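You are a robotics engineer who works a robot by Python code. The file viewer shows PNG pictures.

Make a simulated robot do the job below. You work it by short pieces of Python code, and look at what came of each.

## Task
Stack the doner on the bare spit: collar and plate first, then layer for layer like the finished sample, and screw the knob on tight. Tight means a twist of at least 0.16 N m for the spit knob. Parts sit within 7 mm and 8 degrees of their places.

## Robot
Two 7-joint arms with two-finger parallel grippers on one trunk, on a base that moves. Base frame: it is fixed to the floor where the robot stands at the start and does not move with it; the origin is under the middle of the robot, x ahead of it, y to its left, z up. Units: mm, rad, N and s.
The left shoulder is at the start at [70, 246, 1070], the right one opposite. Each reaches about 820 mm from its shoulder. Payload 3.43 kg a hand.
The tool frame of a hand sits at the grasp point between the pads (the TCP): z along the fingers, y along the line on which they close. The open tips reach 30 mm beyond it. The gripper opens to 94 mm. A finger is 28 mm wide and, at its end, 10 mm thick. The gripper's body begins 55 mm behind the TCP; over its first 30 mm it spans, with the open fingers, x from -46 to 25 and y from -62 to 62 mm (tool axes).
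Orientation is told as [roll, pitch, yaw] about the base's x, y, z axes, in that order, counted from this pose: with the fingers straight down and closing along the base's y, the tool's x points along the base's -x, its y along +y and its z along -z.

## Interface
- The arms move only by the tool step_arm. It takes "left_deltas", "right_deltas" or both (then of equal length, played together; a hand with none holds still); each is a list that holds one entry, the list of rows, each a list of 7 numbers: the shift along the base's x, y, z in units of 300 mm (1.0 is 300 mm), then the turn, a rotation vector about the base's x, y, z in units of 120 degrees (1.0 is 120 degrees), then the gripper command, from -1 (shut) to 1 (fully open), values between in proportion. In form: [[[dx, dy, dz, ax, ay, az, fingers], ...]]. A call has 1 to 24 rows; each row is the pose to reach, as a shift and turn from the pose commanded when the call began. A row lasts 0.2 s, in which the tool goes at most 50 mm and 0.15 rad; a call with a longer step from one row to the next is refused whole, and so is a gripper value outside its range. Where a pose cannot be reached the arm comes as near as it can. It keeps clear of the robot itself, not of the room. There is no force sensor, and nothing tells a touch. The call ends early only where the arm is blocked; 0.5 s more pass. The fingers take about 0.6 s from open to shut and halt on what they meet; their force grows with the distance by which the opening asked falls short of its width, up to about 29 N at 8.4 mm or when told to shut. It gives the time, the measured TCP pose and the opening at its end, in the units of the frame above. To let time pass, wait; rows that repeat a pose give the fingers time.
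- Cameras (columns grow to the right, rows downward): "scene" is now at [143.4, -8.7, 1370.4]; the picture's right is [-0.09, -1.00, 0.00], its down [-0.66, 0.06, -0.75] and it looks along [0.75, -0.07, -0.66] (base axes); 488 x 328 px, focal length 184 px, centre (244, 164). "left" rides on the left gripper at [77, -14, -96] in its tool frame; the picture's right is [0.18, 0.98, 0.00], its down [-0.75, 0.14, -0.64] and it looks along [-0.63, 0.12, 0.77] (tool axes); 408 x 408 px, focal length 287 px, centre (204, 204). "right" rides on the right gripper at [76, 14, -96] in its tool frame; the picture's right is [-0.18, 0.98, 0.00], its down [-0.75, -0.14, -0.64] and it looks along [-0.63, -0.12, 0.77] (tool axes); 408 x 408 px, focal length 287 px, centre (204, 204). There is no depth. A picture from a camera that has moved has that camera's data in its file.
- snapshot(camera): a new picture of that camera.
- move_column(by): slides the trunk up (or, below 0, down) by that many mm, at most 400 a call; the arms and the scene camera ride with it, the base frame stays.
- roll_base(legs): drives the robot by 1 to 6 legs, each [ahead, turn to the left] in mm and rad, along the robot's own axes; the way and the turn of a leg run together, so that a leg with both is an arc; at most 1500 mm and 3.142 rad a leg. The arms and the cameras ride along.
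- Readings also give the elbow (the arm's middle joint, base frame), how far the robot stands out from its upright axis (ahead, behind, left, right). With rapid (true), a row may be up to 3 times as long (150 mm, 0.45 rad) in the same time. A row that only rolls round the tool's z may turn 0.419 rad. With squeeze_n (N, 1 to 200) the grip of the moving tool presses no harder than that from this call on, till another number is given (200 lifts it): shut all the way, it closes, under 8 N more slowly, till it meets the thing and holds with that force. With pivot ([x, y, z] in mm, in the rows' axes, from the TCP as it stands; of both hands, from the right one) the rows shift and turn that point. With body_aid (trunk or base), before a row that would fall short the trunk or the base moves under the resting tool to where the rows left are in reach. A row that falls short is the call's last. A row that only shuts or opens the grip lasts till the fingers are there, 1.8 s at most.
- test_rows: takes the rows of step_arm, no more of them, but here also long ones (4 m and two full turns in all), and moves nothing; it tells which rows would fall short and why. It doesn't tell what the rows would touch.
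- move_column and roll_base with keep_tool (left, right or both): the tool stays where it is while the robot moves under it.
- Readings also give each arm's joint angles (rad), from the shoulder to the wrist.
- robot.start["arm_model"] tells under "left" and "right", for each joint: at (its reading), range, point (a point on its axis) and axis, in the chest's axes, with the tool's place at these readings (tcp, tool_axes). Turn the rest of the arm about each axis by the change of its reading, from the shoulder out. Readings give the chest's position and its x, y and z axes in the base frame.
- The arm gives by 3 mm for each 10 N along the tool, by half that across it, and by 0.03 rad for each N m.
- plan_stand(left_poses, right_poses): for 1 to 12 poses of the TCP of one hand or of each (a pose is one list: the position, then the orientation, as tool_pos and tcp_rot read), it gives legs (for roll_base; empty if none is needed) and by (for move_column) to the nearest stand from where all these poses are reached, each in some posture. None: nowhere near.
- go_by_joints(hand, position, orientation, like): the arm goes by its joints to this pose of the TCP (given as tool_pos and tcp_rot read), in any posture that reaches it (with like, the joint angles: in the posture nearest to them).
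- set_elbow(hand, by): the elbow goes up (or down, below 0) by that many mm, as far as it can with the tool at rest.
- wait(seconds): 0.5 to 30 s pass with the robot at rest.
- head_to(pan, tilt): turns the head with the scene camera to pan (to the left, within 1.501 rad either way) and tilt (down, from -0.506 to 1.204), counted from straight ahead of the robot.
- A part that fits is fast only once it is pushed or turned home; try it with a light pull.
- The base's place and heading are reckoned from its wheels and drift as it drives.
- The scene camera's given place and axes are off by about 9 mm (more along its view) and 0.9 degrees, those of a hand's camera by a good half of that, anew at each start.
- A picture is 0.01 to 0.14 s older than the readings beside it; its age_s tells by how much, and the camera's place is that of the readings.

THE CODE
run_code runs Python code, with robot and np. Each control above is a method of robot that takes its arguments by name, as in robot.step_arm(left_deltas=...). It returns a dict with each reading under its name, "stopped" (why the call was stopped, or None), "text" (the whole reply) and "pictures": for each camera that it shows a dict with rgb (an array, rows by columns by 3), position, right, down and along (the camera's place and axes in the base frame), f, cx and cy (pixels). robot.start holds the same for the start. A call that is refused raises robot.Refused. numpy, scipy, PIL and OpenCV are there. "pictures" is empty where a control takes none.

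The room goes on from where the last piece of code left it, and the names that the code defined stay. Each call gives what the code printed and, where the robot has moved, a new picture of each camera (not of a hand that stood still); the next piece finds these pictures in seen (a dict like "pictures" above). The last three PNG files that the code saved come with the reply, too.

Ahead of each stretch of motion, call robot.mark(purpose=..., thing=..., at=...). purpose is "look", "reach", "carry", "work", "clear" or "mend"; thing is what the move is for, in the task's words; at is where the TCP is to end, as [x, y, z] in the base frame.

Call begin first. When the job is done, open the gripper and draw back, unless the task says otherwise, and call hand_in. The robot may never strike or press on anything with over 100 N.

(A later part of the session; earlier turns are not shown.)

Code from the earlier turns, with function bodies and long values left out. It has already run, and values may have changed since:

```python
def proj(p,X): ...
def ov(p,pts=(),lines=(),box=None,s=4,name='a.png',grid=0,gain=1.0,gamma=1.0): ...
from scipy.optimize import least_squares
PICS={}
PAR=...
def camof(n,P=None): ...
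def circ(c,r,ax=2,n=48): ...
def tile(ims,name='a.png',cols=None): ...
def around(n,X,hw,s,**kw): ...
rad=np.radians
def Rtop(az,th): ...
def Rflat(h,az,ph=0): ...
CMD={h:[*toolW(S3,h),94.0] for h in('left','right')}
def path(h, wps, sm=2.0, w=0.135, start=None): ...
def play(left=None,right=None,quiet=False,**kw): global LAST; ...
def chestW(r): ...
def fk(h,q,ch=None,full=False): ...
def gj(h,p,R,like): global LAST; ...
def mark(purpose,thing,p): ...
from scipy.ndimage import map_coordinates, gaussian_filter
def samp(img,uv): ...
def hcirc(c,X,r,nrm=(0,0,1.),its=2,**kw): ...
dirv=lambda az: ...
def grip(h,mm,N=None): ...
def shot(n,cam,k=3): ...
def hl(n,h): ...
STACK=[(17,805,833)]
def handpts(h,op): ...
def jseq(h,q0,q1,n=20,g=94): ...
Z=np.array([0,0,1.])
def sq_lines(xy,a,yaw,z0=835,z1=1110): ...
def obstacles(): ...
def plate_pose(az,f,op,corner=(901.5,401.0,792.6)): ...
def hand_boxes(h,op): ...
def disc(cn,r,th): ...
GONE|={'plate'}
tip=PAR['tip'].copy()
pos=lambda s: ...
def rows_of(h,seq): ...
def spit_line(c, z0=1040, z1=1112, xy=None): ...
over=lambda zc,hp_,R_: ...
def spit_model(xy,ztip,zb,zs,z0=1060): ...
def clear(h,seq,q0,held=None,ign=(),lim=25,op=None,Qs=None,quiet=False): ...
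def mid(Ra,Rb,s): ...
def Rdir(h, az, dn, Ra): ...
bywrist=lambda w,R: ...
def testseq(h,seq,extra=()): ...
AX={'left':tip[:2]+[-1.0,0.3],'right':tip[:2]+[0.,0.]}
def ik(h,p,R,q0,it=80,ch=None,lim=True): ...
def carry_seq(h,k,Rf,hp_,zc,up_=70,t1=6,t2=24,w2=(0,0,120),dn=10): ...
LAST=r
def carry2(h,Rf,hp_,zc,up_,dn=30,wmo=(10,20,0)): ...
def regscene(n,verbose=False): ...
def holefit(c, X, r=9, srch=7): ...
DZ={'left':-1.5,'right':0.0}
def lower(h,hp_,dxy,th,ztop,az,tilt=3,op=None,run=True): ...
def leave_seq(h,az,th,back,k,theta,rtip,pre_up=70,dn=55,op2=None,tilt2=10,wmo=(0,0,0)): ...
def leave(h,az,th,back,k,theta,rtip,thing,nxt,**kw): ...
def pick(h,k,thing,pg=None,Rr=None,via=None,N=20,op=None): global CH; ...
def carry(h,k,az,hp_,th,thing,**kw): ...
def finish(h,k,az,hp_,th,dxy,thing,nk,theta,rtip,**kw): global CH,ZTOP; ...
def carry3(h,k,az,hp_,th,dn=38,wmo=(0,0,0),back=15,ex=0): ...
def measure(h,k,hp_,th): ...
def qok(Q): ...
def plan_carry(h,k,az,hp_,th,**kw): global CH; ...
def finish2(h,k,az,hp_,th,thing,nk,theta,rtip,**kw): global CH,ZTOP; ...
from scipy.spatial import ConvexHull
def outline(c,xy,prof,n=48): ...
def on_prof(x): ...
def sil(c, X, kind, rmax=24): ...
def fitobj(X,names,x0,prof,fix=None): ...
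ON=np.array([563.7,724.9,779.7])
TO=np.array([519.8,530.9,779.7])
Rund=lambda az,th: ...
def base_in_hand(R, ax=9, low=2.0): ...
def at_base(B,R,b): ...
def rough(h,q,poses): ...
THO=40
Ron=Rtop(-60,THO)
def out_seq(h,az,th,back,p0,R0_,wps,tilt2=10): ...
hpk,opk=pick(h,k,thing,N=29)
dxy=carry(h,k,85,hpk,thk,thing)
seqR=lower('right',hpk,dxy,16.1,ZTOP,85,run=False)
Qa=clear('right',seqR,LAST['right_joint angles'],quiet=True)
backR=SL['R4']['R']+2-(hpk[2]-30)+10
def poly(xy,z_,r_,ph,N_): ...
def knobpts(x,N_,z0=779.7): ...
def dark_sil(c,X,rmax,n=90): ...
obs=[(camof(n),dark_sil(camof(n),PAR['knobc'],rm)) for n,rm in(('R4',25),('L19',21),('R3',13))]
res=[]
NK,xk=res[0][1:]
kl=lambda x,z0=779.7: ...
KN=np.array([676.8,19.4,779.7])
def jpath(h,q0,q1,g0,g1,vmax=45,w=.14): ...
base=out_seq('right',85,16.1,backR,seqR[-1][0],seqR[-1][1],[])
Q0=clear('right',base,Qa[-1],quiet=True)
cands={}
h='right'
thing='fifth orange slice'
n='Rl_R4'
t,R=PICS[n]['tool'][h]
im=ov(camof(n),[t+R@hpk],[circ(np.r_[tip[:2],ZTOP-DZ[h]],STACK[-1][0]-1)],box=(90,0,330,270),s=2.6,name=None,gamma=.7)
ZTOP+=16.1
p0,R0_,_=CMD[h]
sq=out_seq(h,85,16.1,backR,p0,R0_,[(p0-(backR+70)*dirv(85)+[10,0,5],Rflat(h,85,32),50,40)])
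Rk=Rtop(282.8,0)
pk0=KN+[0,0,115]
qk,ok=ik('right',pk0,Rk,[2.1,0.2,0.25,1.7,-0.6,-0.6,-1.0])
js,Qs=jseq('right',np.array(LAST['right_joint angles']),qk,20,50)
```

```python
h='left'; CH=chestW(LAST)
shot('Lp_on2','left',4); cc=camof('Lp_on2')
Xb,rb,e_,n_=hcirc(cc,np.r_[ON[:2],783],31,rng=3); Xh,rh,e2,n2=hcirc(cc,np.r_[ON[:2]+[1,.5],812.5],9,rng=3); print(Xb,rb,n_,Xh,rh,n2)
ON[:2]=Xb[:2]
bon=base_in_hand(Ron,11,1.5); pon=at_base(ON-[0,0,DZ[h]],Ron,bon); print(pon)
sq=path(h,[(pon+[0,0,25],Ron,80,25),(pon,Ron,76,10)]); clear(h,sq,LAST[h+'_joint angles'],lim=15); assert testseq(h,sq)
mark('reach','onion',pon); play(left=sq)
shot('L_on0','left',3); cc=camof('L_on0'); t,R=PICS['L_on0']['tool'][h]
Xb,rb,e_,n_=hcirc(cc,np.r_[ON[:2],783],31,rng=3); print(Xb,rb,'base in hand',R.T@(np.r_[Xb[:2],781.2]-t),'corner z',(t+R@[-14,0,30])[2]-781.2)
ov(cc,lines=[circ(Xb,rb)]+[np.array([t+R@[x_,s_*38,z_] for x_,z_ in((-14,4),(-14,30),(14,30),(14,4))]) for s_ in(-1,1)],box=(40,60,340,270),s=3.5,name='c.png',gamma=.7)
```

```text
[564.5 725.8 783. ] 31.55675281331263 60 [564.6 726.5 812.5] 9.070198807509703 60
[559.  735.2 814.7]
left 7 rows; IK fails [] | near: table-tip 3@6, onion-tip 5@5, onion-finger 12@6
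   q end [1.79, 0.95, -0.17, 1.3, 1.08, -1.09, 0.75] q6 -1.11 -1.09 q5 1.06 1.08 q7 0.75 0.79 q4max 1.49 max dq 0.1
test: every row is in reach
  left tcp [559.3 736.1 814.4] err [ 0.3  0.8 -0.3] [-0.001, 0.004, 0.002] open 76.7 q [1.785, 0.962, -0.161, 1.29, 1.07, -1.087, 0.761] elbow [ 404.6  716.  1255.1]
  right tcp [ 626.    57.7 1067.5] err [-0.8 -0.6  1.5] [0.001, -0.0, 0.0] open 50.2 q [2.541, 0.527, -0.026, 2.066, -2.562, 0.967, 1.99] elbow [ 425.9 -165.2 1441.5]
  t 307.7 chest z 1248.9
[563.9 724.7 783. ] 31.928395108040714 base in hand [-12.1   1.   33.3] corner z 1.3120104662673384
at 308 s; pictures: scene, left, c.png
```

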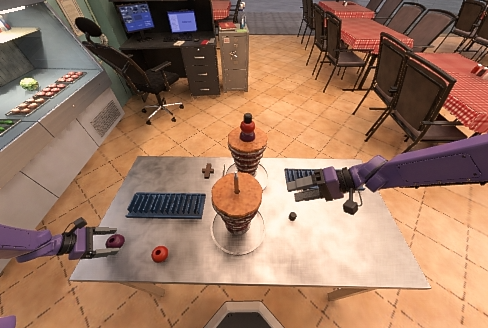

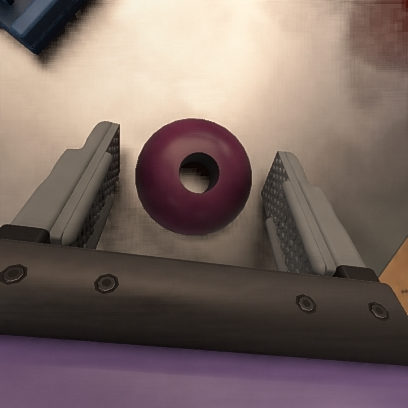

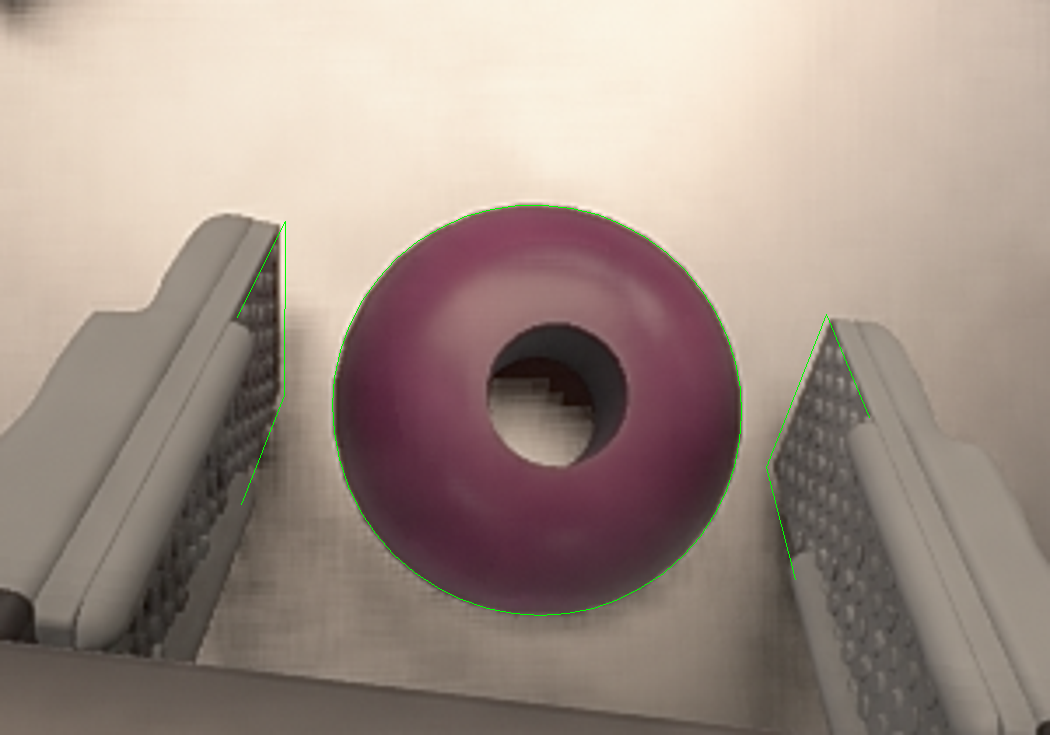

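```python
def inhand(n,h,b0,Rb,zb,H,rng=3):
    # hole top and widest rim in tool axes, taking the object as upright
    cc=camof(n); t,R=PICS[n]['tool'][h]; B=t+R@b0
    Xb,rb,_,n1=hcirc(cc,B+[0,0,zb],Rb,rng=rng); Xh,rh,_,n2=hcirc(cc,B+[0,0,H],9,rng=rng)
    print('  rim',(R.T@(Xb-[0,0,zb]-t)).round(2),'r %.2f'%rb,n1,'| hole-rim',(Xh-Xb)[:2].round(2),'r %.2f'%rh,n2)
    return Xb,Xh,ov(cc,lines=[circ(Xb,rb),circ(Xh,rh)],box=(100,80,290,260),s=3.5,name=None,gamma=.7)
r=grip('left',0,12); shot('L_on1','left',3); bo=np.array([-12.1,0,33.3]); _,_,i1=inhand('L_on1','left',bo,31.9,1.8,31)
assert 58<r['left_opening']<66
mark('carry','onion',np.r_[tip[:2],ZTOP+33])
play(left=path('left',[(pon+[0,0,12],None,0,12),(pon+[0,0,40],None,0,22)],sm=1.5))
shot('L_on2','left',3); _,_,i2=inhand('L_on2','left',bo,31.9,1.8,31); tile([i1,i2],'c.png')
```

```text
left tcp [559.4 736.1 814.9] err [0.3 0.9 0.2] [-0.001, 0.004, 0.002] open 61.8 q [1.787, 0.962, -0.161, 1.29, 1.068, -1.087, 0.763] elbow [ 404.6  716.  1255.1]
  right tcp [ 625.9   57.5 1067.5] err [-0.8 -0.8  1.5] [0.001, -0.0, 0.0] open 50.2 q [2.541, 0.527, -0.026, 2.066, -2.562, 0.967, 1.99] elbow [ 425.9 -165.2 1441.5]
  t 309.3 chest z 1248.9
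  rim [-12.1   0.5  33.3] r 31.85 58 | hole-rim [0.2 1.2] r 8.97 60
  left tcp [557.4 736.9 854.4] err [-1.6  1.7 -0.3] [-0.003, 0.005, 0.003] open 61.8 q [1.995, 0.93, -0.33, 1.403, 1.065, -1.098, 0.778] elbow [ 405.7  710.6 1293.2]
  right tcp [ 626.    57.7 1067.4] err [-0.8 -0.6  1.4] [0.001, -0.0, 0.0] open 50.2 q [2.538, 0.527, -0.024, 2.065, -2.562, 0.965, 1.988] elbow [ 425.9 -165.2 1441.5]
  t 310.6 chest z 1250.4
  rim [-12.1   0.4  33.3] r 31.78 55 | hole-rim [0.2 1.2] r 8.98 55
at 311 s; pictures: scene, left, c.png
```

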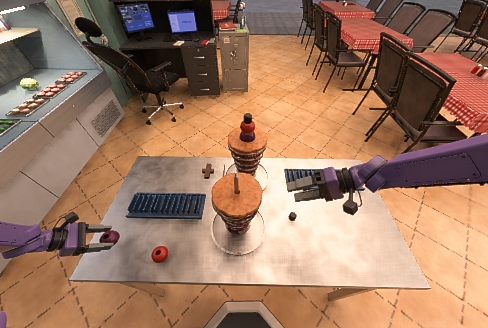

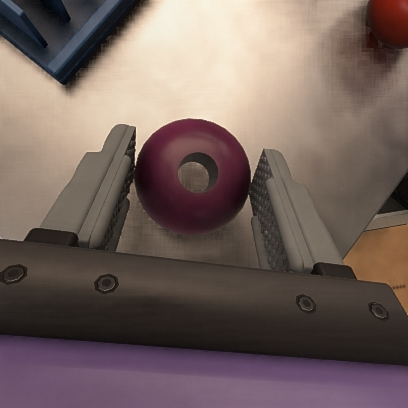

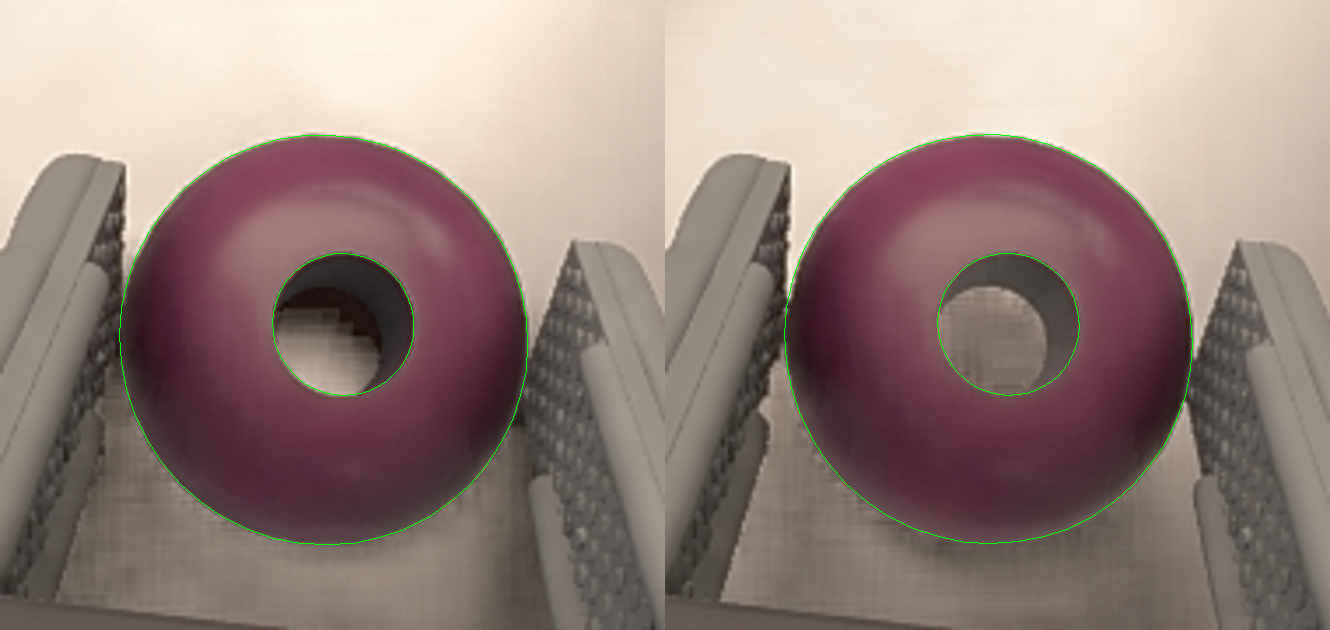

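```python
h='left'; CH=chestW(LAST); GONE.add('onion')
bo=np.array([-12.1,0.3,33.3]); Rs=Rtop(-97,THO); ph=at_base(np.r_[AX[h],1158],Rs,bo); pl=at_base(np.r_[AX[h],1050],Rs,bo)
up=Rs.T@Z; held=np.vstack([bo+(circ(np.zeros(3),r_,2,24)+[0,0,z_])@Rs for r_,z_ in((32,0),(25,20),(10,32))])
sq=path(h,[(ph+[-22,170,-15],mid(Ron,Rs,.75),0,45),(ph+[-5,60,8],Rs,0,40),(ph,Rs,0,25)])
Q=clear(h,sq,LAST[h+'_joint angles'],held=held,lim=40,op=62,ign=('table',)); assert not clear.bad
assert testseq(h,sq,[(pl,Rs,0)])
play(left=sq)
shot('Lh_on','left',4); shot('Ah_on','scene',8); shot('Rs_on','right',2)
Xb,Xh,i1=inhand('Lh_on','left',bo,31.9,1.8,31); cc=camof('Lh_on')
print('rim - AX',Xb[:2]-AX[h],'hole - AX',Xh[:2]-AX[h])
cs=regscene('Ah_on')
tile([around(cc,Xb,30,11,gamma=.7,lines=[circ(np.r_[AX[h],1144],4)]),around(cs,Xb,20,16,lines=[circ(Xh+[1,-.3,-1.5],9),circ(Xb+[1,-.3,-1.5],32)])],'c.png')
```

```text
left 18 rows; IK fails [] | near: spit-held 18@15, spit-tip 27@17
   q end [2.81, -0.08, 0.22, 1.87, 1.17, -1.22, 1.52] q6 -1.3 -1.02 q5 1.03 1.17 q7 0.74 1.52 q4max 2.09 max dq 0.13
test: every row is in reach
  left tcp [ 633.7  263.7 1188.3] err [-0.1  2.8 -3. ] [0.001, 0.005, 0.002] open 61.8 q [2.803, -0.065, 0.22, 1.874, 1.161, -1.218, 1.515] elbow [ 371.6  443.6 1513.3]
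  right tcp [ 626.1   57.5 1067.4] err [-0.7 -0.8  1.4] [0.001, -0.0, 0.0] open 50.2 q [2.541, 0.527, -0.026, 2.066, -2.562, 0.965, 1.988] elbow [ 425.9 -165.2 1441.5]
  t 314.7 chest z 1250.0
  rim [-12.1   0.3  33.3] r 31.77 60 | hole-rim [0.7 0.8] r 8.87 54
rim - AX [-0.6  3.1] hole - AX [0.1 3.9]
  reg 7 [-0.2 -0.3 -0.3]
at 315 s; pictures: scene, left, c.png
```

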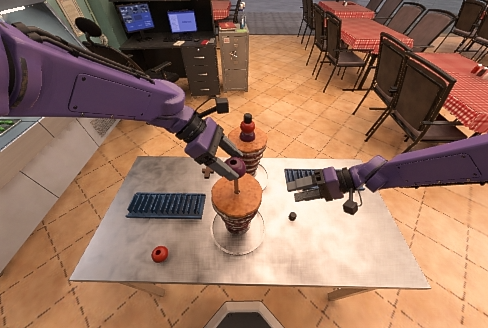

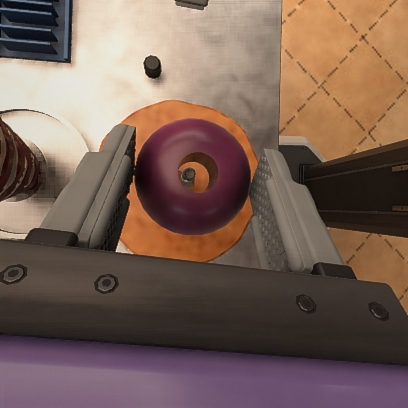

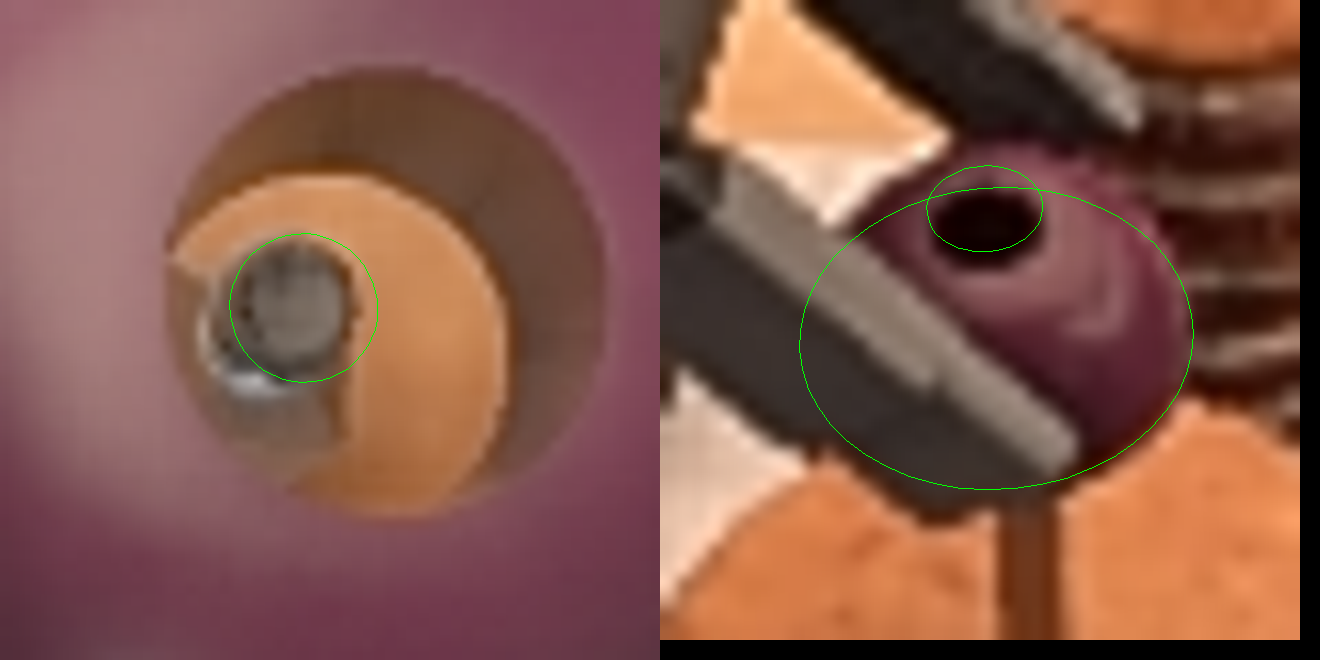

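```python
xy=AX[h]+[0.5,-1.3]
sq=path(h,[(at_base(np.r_[xy,1148],Rs,bo),None,None,8),(at_base(np.r_[xy,1105],Rs,bo),None,None,11),(at_base(np.r_[xy+[0,.6],1070],Rs,bo),None,None,16),(at_base(np.r_[xy+[0,.6],1050.5],Rs,bo),None,None,10)])
clear(h,sq,LAST[h+'_joint angles'],lim=20,op=62)
play(left=sq)
shot('Ll_on','left',3); shot('Rs_on2','right',3)
Xb,Xh,i1=inhand('Ll_on','left',bo,31.9,1.8,31); print('rim - AX',Xb[:2]-AX[h],Xb[2]-1.8)
tile([i1,around('Rs_on2',np.r_[tip[:2],1075],70,4.5,gamma=.7,lines=[circ(np.r_[tip[:2],ZTOP],32),circ(np.r_[tip[:2],ZTOP],78)])],'c.png')
```

```text
left 12 rows; IK fails [] | near: stack-tip 4@11, spit-body 20@11
   q end [2.57, -0.1, 0.22, 1.9, 1.21, -0.99, 1.2] q6 -1.21 -0.99 q5 1.16 1.21 q7 1.2 1.52 q4max 1.91 max dq 0.04
  left tcp [ 634.1  259.5 1082.2] err [-0.3 -0.6 -1.6] [-0.002, 0.004, 0.0] open 61.8 q [2.559, -0.084, 0.218, 1.899, 1.201, -0.988, 1.208] elbow [ 430.1  441.6 1473.4]
  right tcp [ 625.8   57.2 1067.5] err [-1.  -1.2  1.5] [0.001, -0.0, 0.0] open 50.2 q [2.543, 0.527, -0.026, 2.066, -2.562, 0.967, 1.99] elbow [ 425.9 -165.2 1441.5]
  t 317.6 chest z 1250.5
  rim [-12.    0.2  33.4] r 31.67 49 | hole-rim [0.4 0.4] r 9.23 44
rim - AX [ 0.1 -0.9] 1050.0220729920302
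at 318 s; pictures: scene, left, c.png
```

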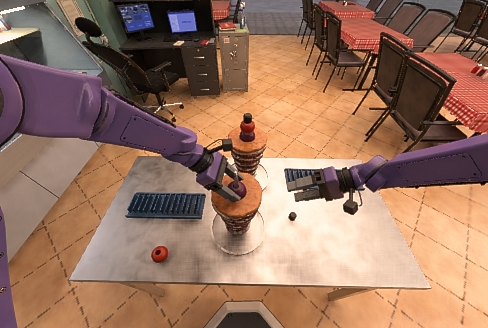

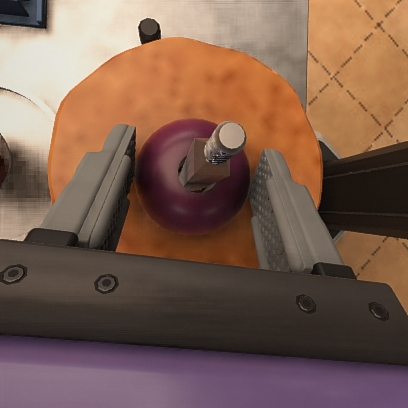

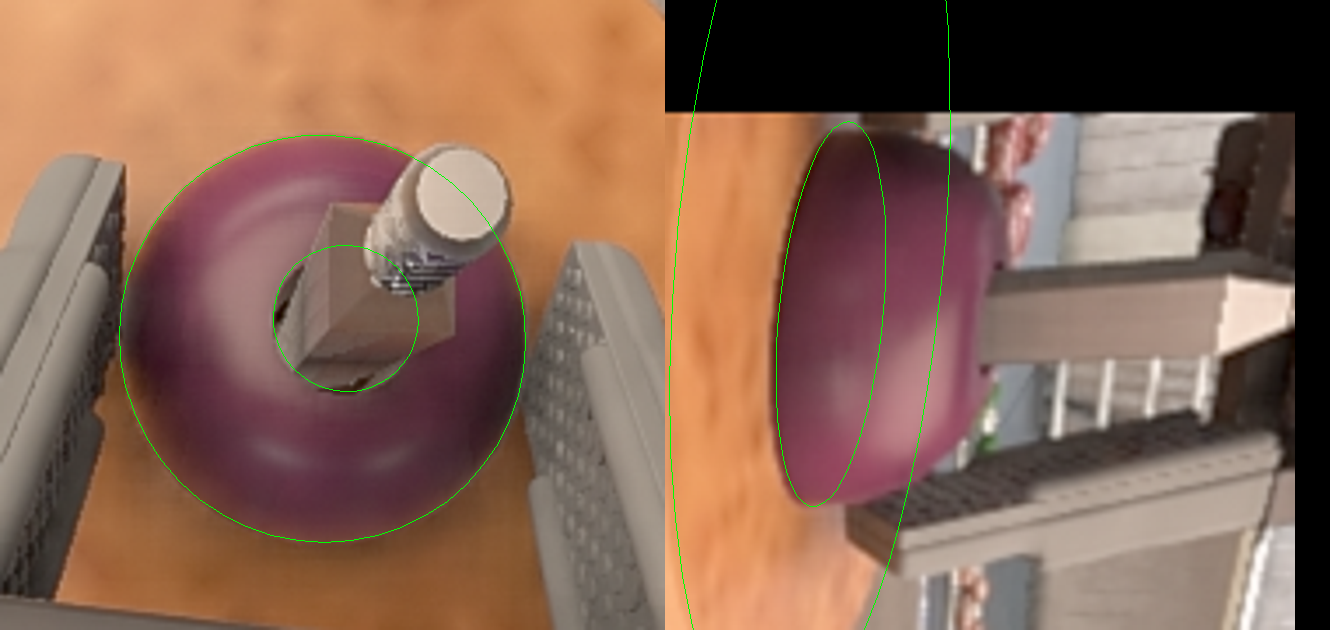

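```python
h='left'; CH=chestW(LAST)
STACK.append((32,ZTOP,ZTOP+16)); STACK.append((25,ZTOP+16,ZTOP+30)); ZON=ZTOP+29.5
Rt_=Rtop(-75,THO); ct=np.array([-3.,0,17]); pt=TO+[0,0,22.5-DZ[h]]-Rt_@ct
p0,R0_,_=CMD[h]
sq=path(h,[(p0-R0_[:,2]*25,None,78,14),(p0-R0_[:,2]*40+[-5,45,0],None,78,30),(p0+[-50,180,15],mid(R0_,Rt_,.5),78,45),(pt+[0,-5,130],Rt_,78,45),(pt+[0,0,70],Rt_,78,35)],start=(p0,R0_,76))
Q=clear(h,sq,LAST[h+'_joint angles'],lim=25); assert not clear.bad
assert testseq(h,sq,[(pt,Rt_,78)])
mark('clear','onion',p0-R0_[:,2]*40+[-5,45,0]); play(left=[(p0,R0_,76)],quiet=True,squeeze_n=200)
play(left=sq)
shot('Lp_to','left',4); cc=camof('Lp_to'); shot('Rs_on3','right',3)
Xb,rb,e_,n_=hcirc(cc,TO+[0,0,26],28,rng=4); Xh,rh,e2,n2=hcirc(cc,TO+[0,0,46],9,rng=4); print(Xb,rb,n_,Xh,rh,n2)
tile([around(cc,Xb,70,4.5,lines=[circ(Xb,rb),circ(Xh,rh)],gamma=.75),around('Rs_on3',np.r_[tip[:2],1075],70,4.5,gamma=.7,lines=[circ(np.r_[tip[:2],ZTOP],32),circ(np.r_[tip[:2],ZON],12)])],'c.png')
```

```text
left 15 rows; IK fails [] | near: stack-tip 6@0, stack-finger 16@0, spit-body 22@0
   q end [2.24, 0.67, -0.33, 2.06, 1.17, -0.71, 0.31] q6 -1.11 -0.71 q5 1.1 1.2 q7 0.31 1.24 q4max 2.24 max dq 0.14
test: every row is in reach
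  left tcp [516.3 539.7 887.8] err [-1.3  0.5 -0.9] [0.001, 0.001, -0.0] open 77.6 q [2.234, 0.649, -0.339, 2.061, 1.201, -0.735, 0.295] elbow [ 437.5  655.2 1363.4]
  right tcp [ 625.9   58.  1067.4] err [-0.9 -0.3  1.4] [0.001, -0.0, 0.0] open 50.2 q [2.541, 0.527, -0.024, 2.066, -2.56, 0.965, 1.99] elbow [ 425.9 -165.2 1441.5]
  t 322.1 chest z 1250.7
[519.7 531.3 805.7] 27.6487655947767 60 [519.7 531.3 825.7] 8.960468204746553 60
at 322 s; pictures: scene, left, c.png
```

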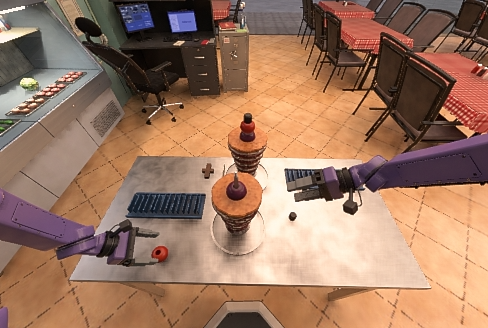

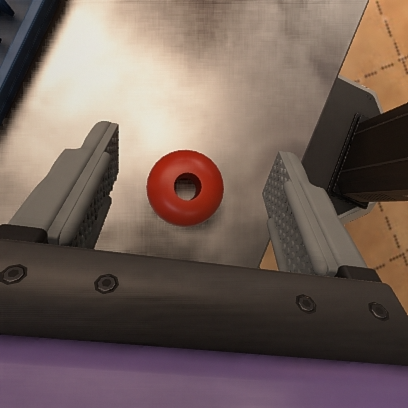

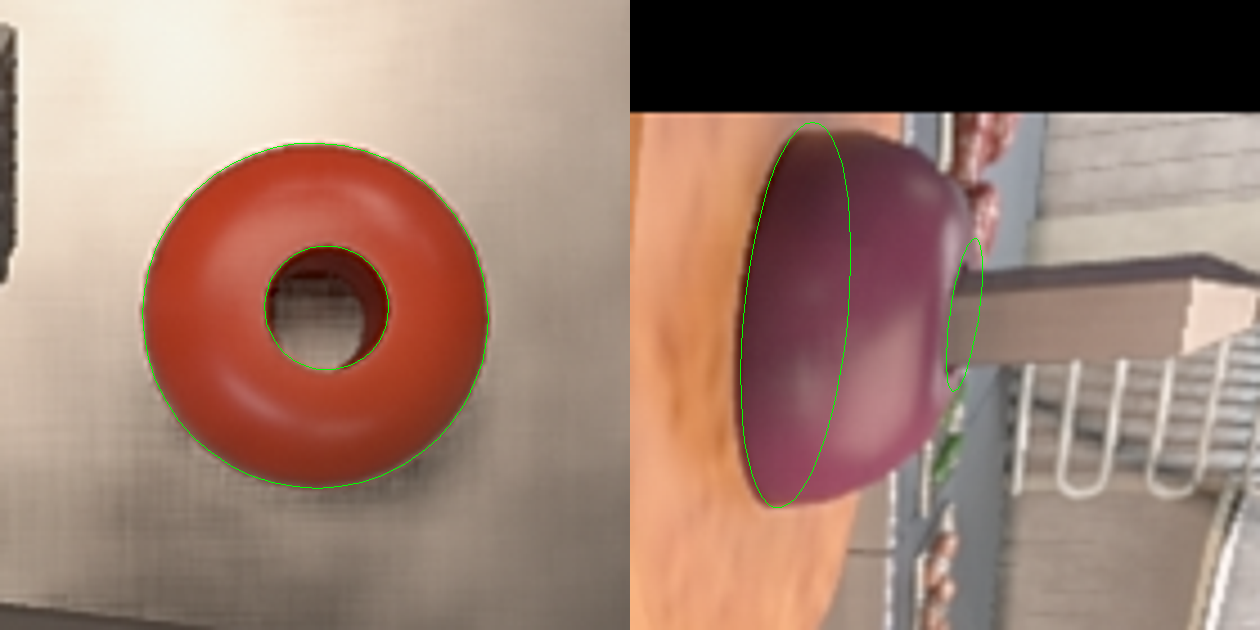

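```python
h='left'; CH=chestW(LAST)
TO[:2]=[519.6,531.0]; pt=TO+[0,0,22.5-DZ[h]]-Rt_@ct
sq=path(h,[(pt+[0,0,25],Rt_,74,25),(pt,Rt_,68,12)]); clear(h,sq,LAST[h+'_joint angles'],lim=15)
mark('reach','tomato',pt); play(left=sq,quiet=True); r=grip(h,0,12)
shot('L_to1','left',3); t,R=PICS['L_to1']['tool'][h]; bt=R.T@(TO-[0,0,DZ[h]]-t)
Xb,Xh,i1=inhand('L_to1',h,bt,27.7,25,44.5,rng=4); bt=R.T@(Xb-[0,0,25]-t); print(bt)
assert 52<r['left_opening']<57
GONE.add('tomato')
Rs=Rtop(-97,THO); ph=at_base(np.r_[AX[h],1159],Rs,bt); pl=at_base(np.r_[AX[h],1079],Rs,bt)
held=np.vstack([bt+(circ(np.zeros(3),r_,2,24)+[0,0,z_])@Rs for r_,z_ in((14,0),(24,10),(28,22),(14,45))])
sq=path(h,[(pt+[0,0,15],None,0,15),(pt+[8,-5,80],None,0,40),(ph+[-35,140,-20],mid(Rt_,Rs,.75),0,45),(ph+[-8,50,8],Rs,0,40),(ph,Rs,0,22)])
Q=clear(h,sq,LAST[h+'_joint angles'],held=held,lim=40,op=55,ign=('table',)); assert not clear.bad and min(v[0] for v in clear.best.values())>12
assert testseq(h,sq,[(pl,Rs,0)])
mark('carry','tomato',pl); play(left=sq)
shot('Lh_to','left',4)
Xb,Xh,i2=inhand('Lh_to','left',bt,27.7,25,44.5); cc=camof('Lh_to')
print('rim - AX',Xb[:2]-AX[h],'hole - AX',Xh[:2]-AX[h])
tile([i1,around(cc,Xb,30,11,gamma=.7,lines=[circ(np.r_[AX[h],1144],4)])],'c.png')
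```

```text
left 6 rows; IK fails [] | near: tomato-tip 5@5, table-tip 7@5, tomato-finger 9@5
   q end [1.93, 0.74, -0.14, 1.88, 1.23, -0.69, 0.2] q6 -0.73 -0.69 q5 1.2 1.23 q7 0.2 0.29 q4max 2.04 max dq 0.09
  left tcp [518.9 540.  818.2] err [ 1.5  0.6 -0.5] [-0.002, 0.003, -0.003] open 55.9 q [1.932, 0.745, -0.14, 1.873, 1.203, -0.682, 0.218] elbow [ 448.4  674.8 1297.3]
  right tcp [ 625.9   58.  1067.4] err [-0.9 -0.4  1.4] [0.001, -0.0, 0.0] open 50.2 q [2.541, 0.527, -0.024, 2.066, -2.56, 0.965, 1.99] elbow [ 425.9 -165.2 1441.5]
  t 325.1 chest z 1250.7
  rim [-16.8   0.1  34.5] r 27.68 58 | hole-rim [0.4 0.8] r 8.90 60
[-16.8   0.1  34.5]
left 17 rows; IK fails [] | near: spit-held 17@16, spit-tip 28@16
   q end [2.82, -0.09, 0.22, 1.86, 1.18, -1.24, 1.53] q6 -1.29 -0.68 q5 1.08 1.2 q7 0.21 1.53 q4max 2.23 max dq 0.15
test: every row is in reach
  left tcp [ 633.9  260.8 1195.5] err [ 0.5  2.7 -0.7] [-0.001, 0.003, 0.002] open 55.9 q [2.815, -0.077, 0.218, 1.868, 1.176, -1.236, 1.527] elbow [ 366.3  440.5 1511.7]
  right tcp [ 626.1   57.7 1067.3] err [-0.7 -0.6  1.3] [0.001, -0.0, 0.0] open 50.2 q [2.541, 0.527, -0.024, 2.066, -2.56, 0.965, 1.99] elbow [ 425.9 -165.2 1441.5]
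  t 329.0 chest z 1250.9
  rim [-16.8   0.1  34.5] r 27.77 56 | hole-rim [0.6 0.6] r 8.90 58
rim - AX [0.5 1.4] hole - AX [1.1 2. ]
at 329 s; pictures: scene, left, c.png
```

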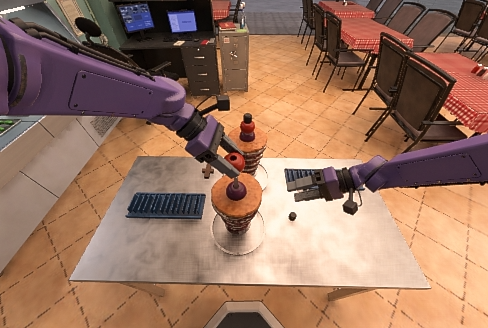

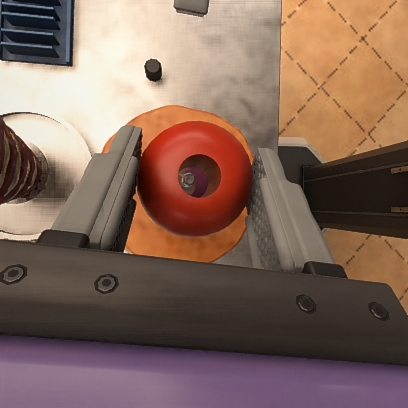

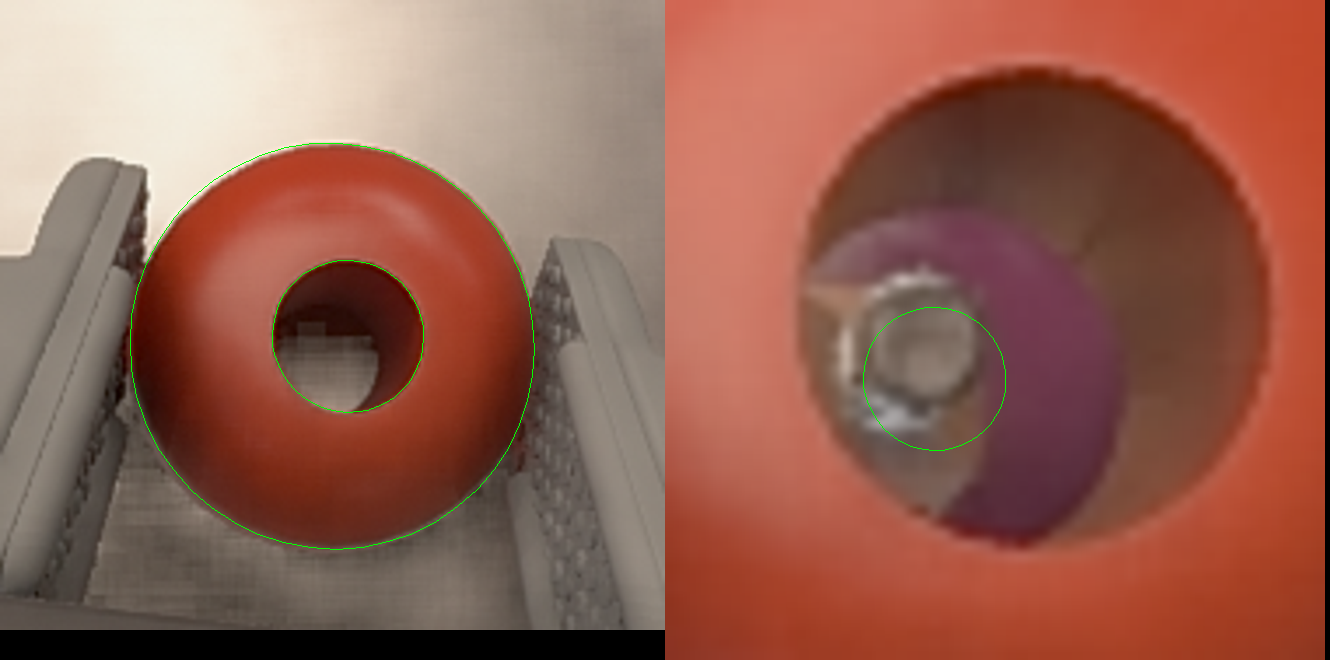

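```python
xy=AX[h]+[0.3,-1.5]
sq=path(h,[(at_base(np.r_[xy,1148],Rs,bt),None,None,8),(at_base(np.r_[xy,1105],Rs,bt),None,None,11),(at_base(np.r_[xy+[0,.8],1080],Rs,bt),None,None,10)])
clear(h,sq,LAST[h+'_joint angles'],lim=20,op=55)
play(left=sq)
shot('Ll_to','left',3); shot('Rs_to','right',3)
Xb,Xh,i1=inhand('Ll_to','left',bt,27.7,25,44.5); print('rim - AX',Xb[:2]-AX[h],Xb[2]-25)
tile([i1,around('Rs_to',np.r_[tip[:2],1075],70,4.5,gamma=.7,lines=[circ(np.r_[tip[:2],ZTOP],32),circ(np.r_[tip[:2],ZON],12)])],'c.png')
```

```text
left 10 rows; IK fails [] | near: stack-tip 7@9, spit-tip 18@9, spit-finger 18@9
   q end [2.65, -0.11, 0.22, 1.9, 1.21, -1.06, 1.3] q6 -1.23 -1.06 q5 1.18 1.21 q7 1.3 1.53 q4max 1.9 max dq 0.03
  left tcp [ 633.8  258.  1116.3] err [ 0.1  0.6 -0.9] [-0.002, 0.001, 0.005] open 55.9 q [2.656, -0.119, 0.208, 1.909, 1.239, -1.075, 1.288] elbow [ 404.6  431.5 1490.5]
  right tcp [ 626.2   57.5 1067.2] err [-0.6 -0.8  1.2] [0.001, -0.0, 0.0] open 50.2 q [2.543, 0.525, -0.026, 2.068, -2.562, 0.965, 1.99] elbow [ 425.9 -165.2 1441.5]
  t 331.6 chest z 1250.3
  rim [-16.7   0.2  34.6] r 27.56 58 | hole-rim [0.7 1. ] r 8.80 59
rim - AX [ 0.5 -1. ] 1079.2770723784756
at 332 s; pictures: scene, left, c.png
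```

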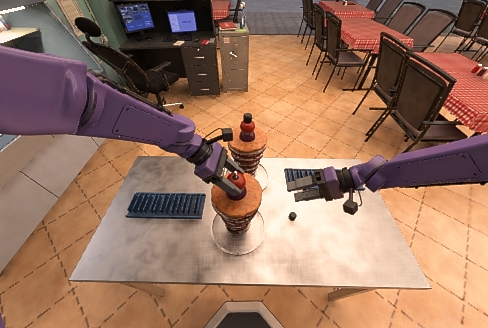

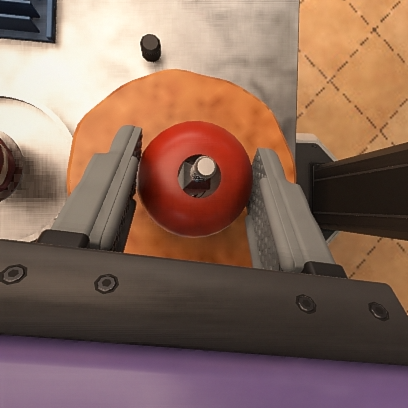

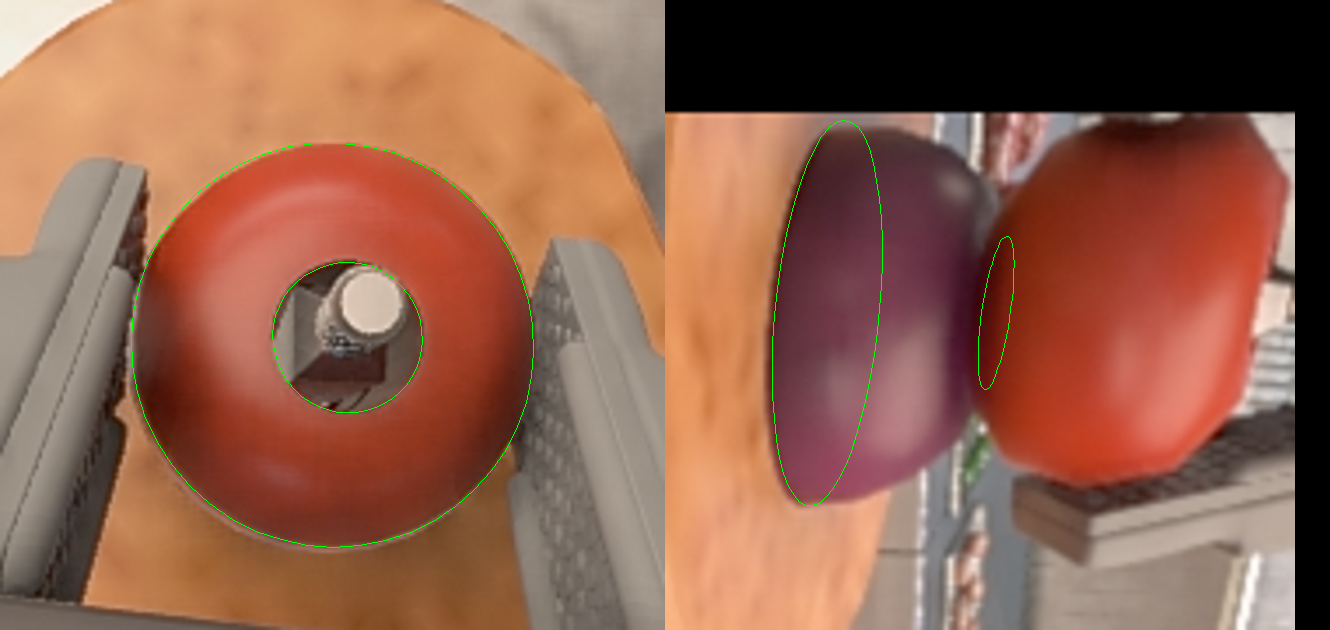

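```python
h='left'; CH=chestW(LAST)
STACK.append((28,ZON+8,ZON+37)); STACK.append((18,ZON+37,ZON+45))
p0,R0_,_=CMD[h]; Rv=Rflat(h,-77,0); pv=np.r_[AX[h],1135]-135*dirv(-77)
sq=path(h,[(p0-R0_[:,2]*20,None,70,12),(p0-R0_[:,2]*32+[0,45,0],mid(R0_,Rv,.1),70,30),(pv,Rv,70,30)],start=(p0,R0_,70))
Q=clear(h,sq,LAST[h+'_joint angles'],lim=30); assert not clear.bad and min(v[0] for v in clear.best.values())>4
assert testseq(h,sq)
mark('clear','tomato',pv); play(left=[(p0,R0_,70)],quiet=True,squeeze_n=200)
play(left=sq)
CH=chestW(LAST)
qk,ok=ik('right',pk0,Rk,[2.1,0.2,0.25,1.7,-0.6,-0.6,-1.0]); assert ok
mark('reach','spit knob',KN+[0,0,34]); gj('right',pk0,Rk,qk)
shot('Lv0','left',6); shot('Rp_k','right',6)
tile([around('Lv0',np.r_[AX['left'],1115],70,5,gamma=.7,lines=[circ(np.r_[AX['left'],1144],4),circ(np.r_[AX['left'],1125],4)]),around('Rp_k',KN+[0,0,14],44,8,gamma=.6,lines=kl(xk))],'c.png')
```

```text
left 17 rows; IK fails [] | near: stack-tip 6@1, stack-finger 8@0, spit-tip 25@2, spit-finger 26@0
   q end [2.52, 0.88, 0.03, 2.17, 1.32, -1.18, -0.78] q6 -1.18 -0.87 q5 1.21 1.38 q7 -0.78 1.31 q4max 2.25 max dq 0.21
test: every row is in reach
  left tcp [ 601.5  382.  1134.8] err [-0.2  1.5 -0.2] [0.004, -0.001, 0.002] open 69.7 q [2.536, 0.885, 0.021, 2.175, 1.316, -1.171, -0.789] elbow [ 372.5  693.2 1383.4]
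  right tcp [ 625.9   58.  1067.5] err [-0.9 -0.4  1.5] [0.001, -0.0, 0.0] open 50.2 q [2.545, 0.525, -0.026, 2.068, -2.562, 0.965, 1.99] elbow [ 426.  -163.5 1439.2]
  t 336.1 chest z 1250.0
stopped None
  left tcp [ 601.6  381.9 1134.8] err [-0.1  1.5 -0.2] [0.004, -0.001, 0.0] open 69.7 q [2.531, 0.885, 0.023, 2.173, 1.314, -1.171, -0.791] elbow [ 373.   695.3 1382.9]
  right tcp [675.8  20.  894.5] err [-1.   0.6 -0.2] [-0.0, 0.002, -0.0] open 50.2 q [2.091, 0.211, 0.258, 1.723, -0.581, -0.583, -1.009] elbow [ 518.9  -70.2 1366.3]
  t 339.6 chest z 1250.9
at 340 s; pictures: scene, right, left, c.png
```

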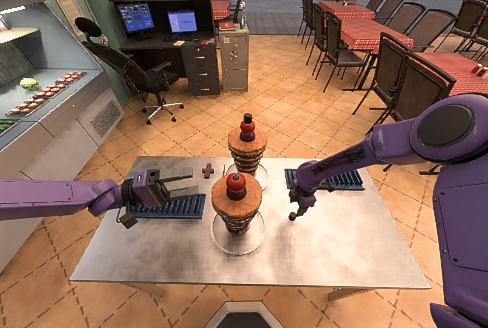

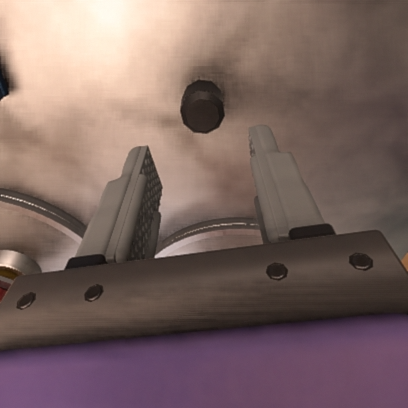

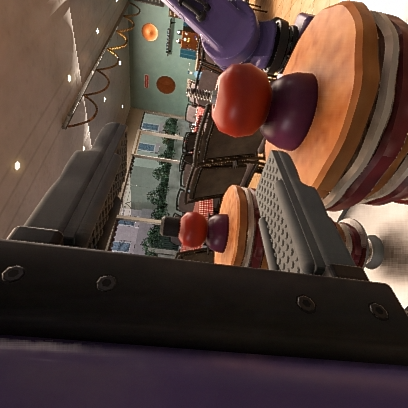

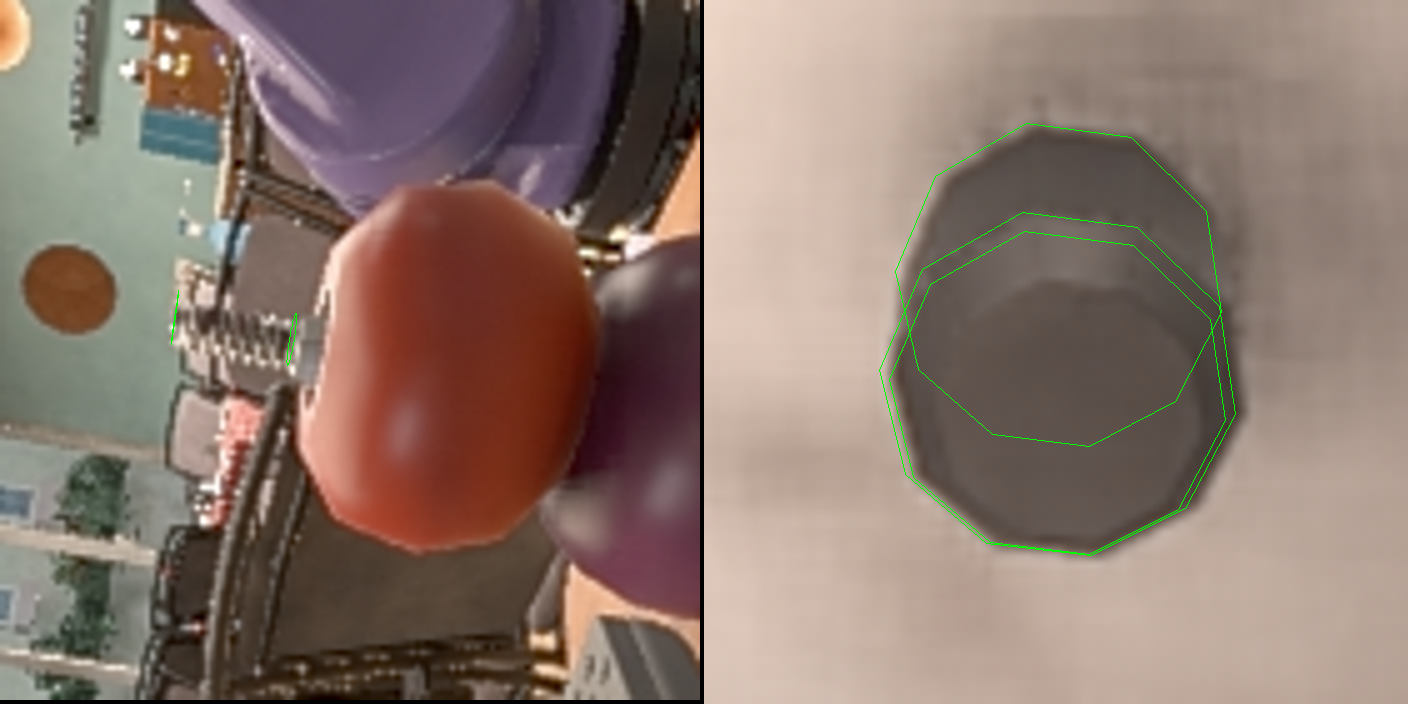

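```python
obs=[(camof(n),dark_sil(camof(n),PAR['knobc']+[0,0,2],rm),w_) for n,rm,w_ in(('Rp_k',36,.05),('R4',25,1.),('L19',21,2.))]
def f(x):
    r=[]
    for i,(c,U,w_) in enumerate(obs):
        H=ConvexHull(proj(c,knobpts(x,10))); r.append(((U+x[7+2*i:9+2*i])@H.equations[:,:2].T+H.equations[:,2]).max(1)/.2); r.append(x[7+2*i:9+2*i]/w_)
    r.append([(x[6]-12)/.3]); return np.concatenate(r)
s=least_squares(f,np.r_[676.3,19.5,15.4,30.8,24,28,12,np.zeros(6)],loss='soft_l1'); xk=s.x[:7]; print(s.x.round(2).tolist())
cl=camof('Lv0')
tile([around('Rp_k',KN+[0,0,14],40,8,gamma=.5,lines=kl(xk)),around(cl,np.array([888,215,1110.]),40,8,gamma=.6,lines=[circ(np.array([888,215,z_]),15) for z_ in(1125,1153)]),around('L19',PAR['knobc'],21,15,gamma=.5,lines=kl(xk))],'k1.png')
```

```text
[676.27, 18.96, 15.67, 31.06, 24.04, 25.77, 14.26, -0.0, -0.0, 0.08, 0.56, 0.69, -0.67]
at 340 s; pictures: k1.png
```

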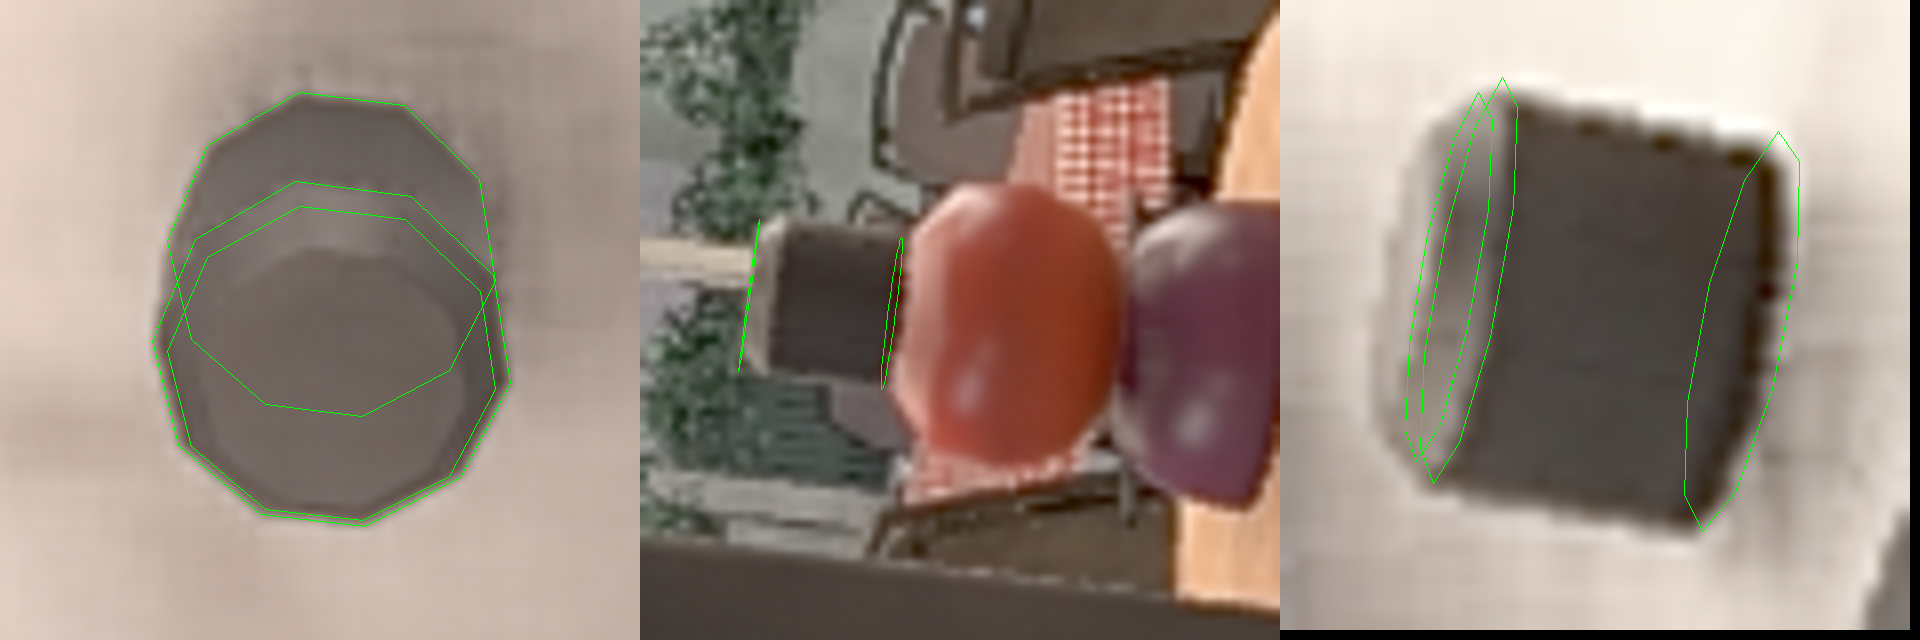

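```python
h='right'; CH=chestW(LAST)
KN[:2]=xk[:2]; Rk=Rtop(283,0); pk=KN+[0,0,36]
sq=path(h,[(pk+[0,0,25],Rk,46,25),(pk,Rk,40,11)]); clear(h,sq,LAST[h+'_joint angles'],lim=15)
play(right=sq,quiet=True); r=grip(h,0,15)
shot('R_k1','right',6); cc=camof('R_k1'); t,R=PICS['R_k1']['tool'][h]
x2=xk.copy(); x2[5]=28; x2[6]=11.7; x2[2]=15.4
print('knob base in hand',R.T@(KN-t))
ov(cc,lines=kl(x2),box=(150,110,270,230),s=7,name='k2.png',gamma=.5)
```

```text
right 7 rows; IK fails [] | near: knob-tip 4@6, knob-finger 5@6, table-tip 6@6
   q end [1.86, 0.16, 0.24, 1.56, -0.64, -0.47, -1.03] q6 -0.57 -0.47 q5 -0.64 -0.59 q7 -1.03 -1.01 q4max 1.72 max dq 0.06
  left tcp [ 601.5  381.9 1134.8] err [-0.2  1.5 -0.2] [0.004, -0.001, 0.0] open 69.7 q [2.531, 0.885, 0.023, 2.173, 1.314, -1.171, -0.791] elbow [ 373.   695.3 1382.9]
  right tcp [675.2  18.  814.8] err [-1.1 -1.  -0.9] [-0.0, 0.002, 0.004] open 31.5 q [1.854, 0.162, 0.241, 1.555, -0.634, -0.475, -1.037] elbow [ 541.7  -60.  1300.3]
  t 342.2 chest z 1250.9
knob base in hand [-0.7 -0.8 35.2]
at 342 s; pictures: scene, right, k2.png
```

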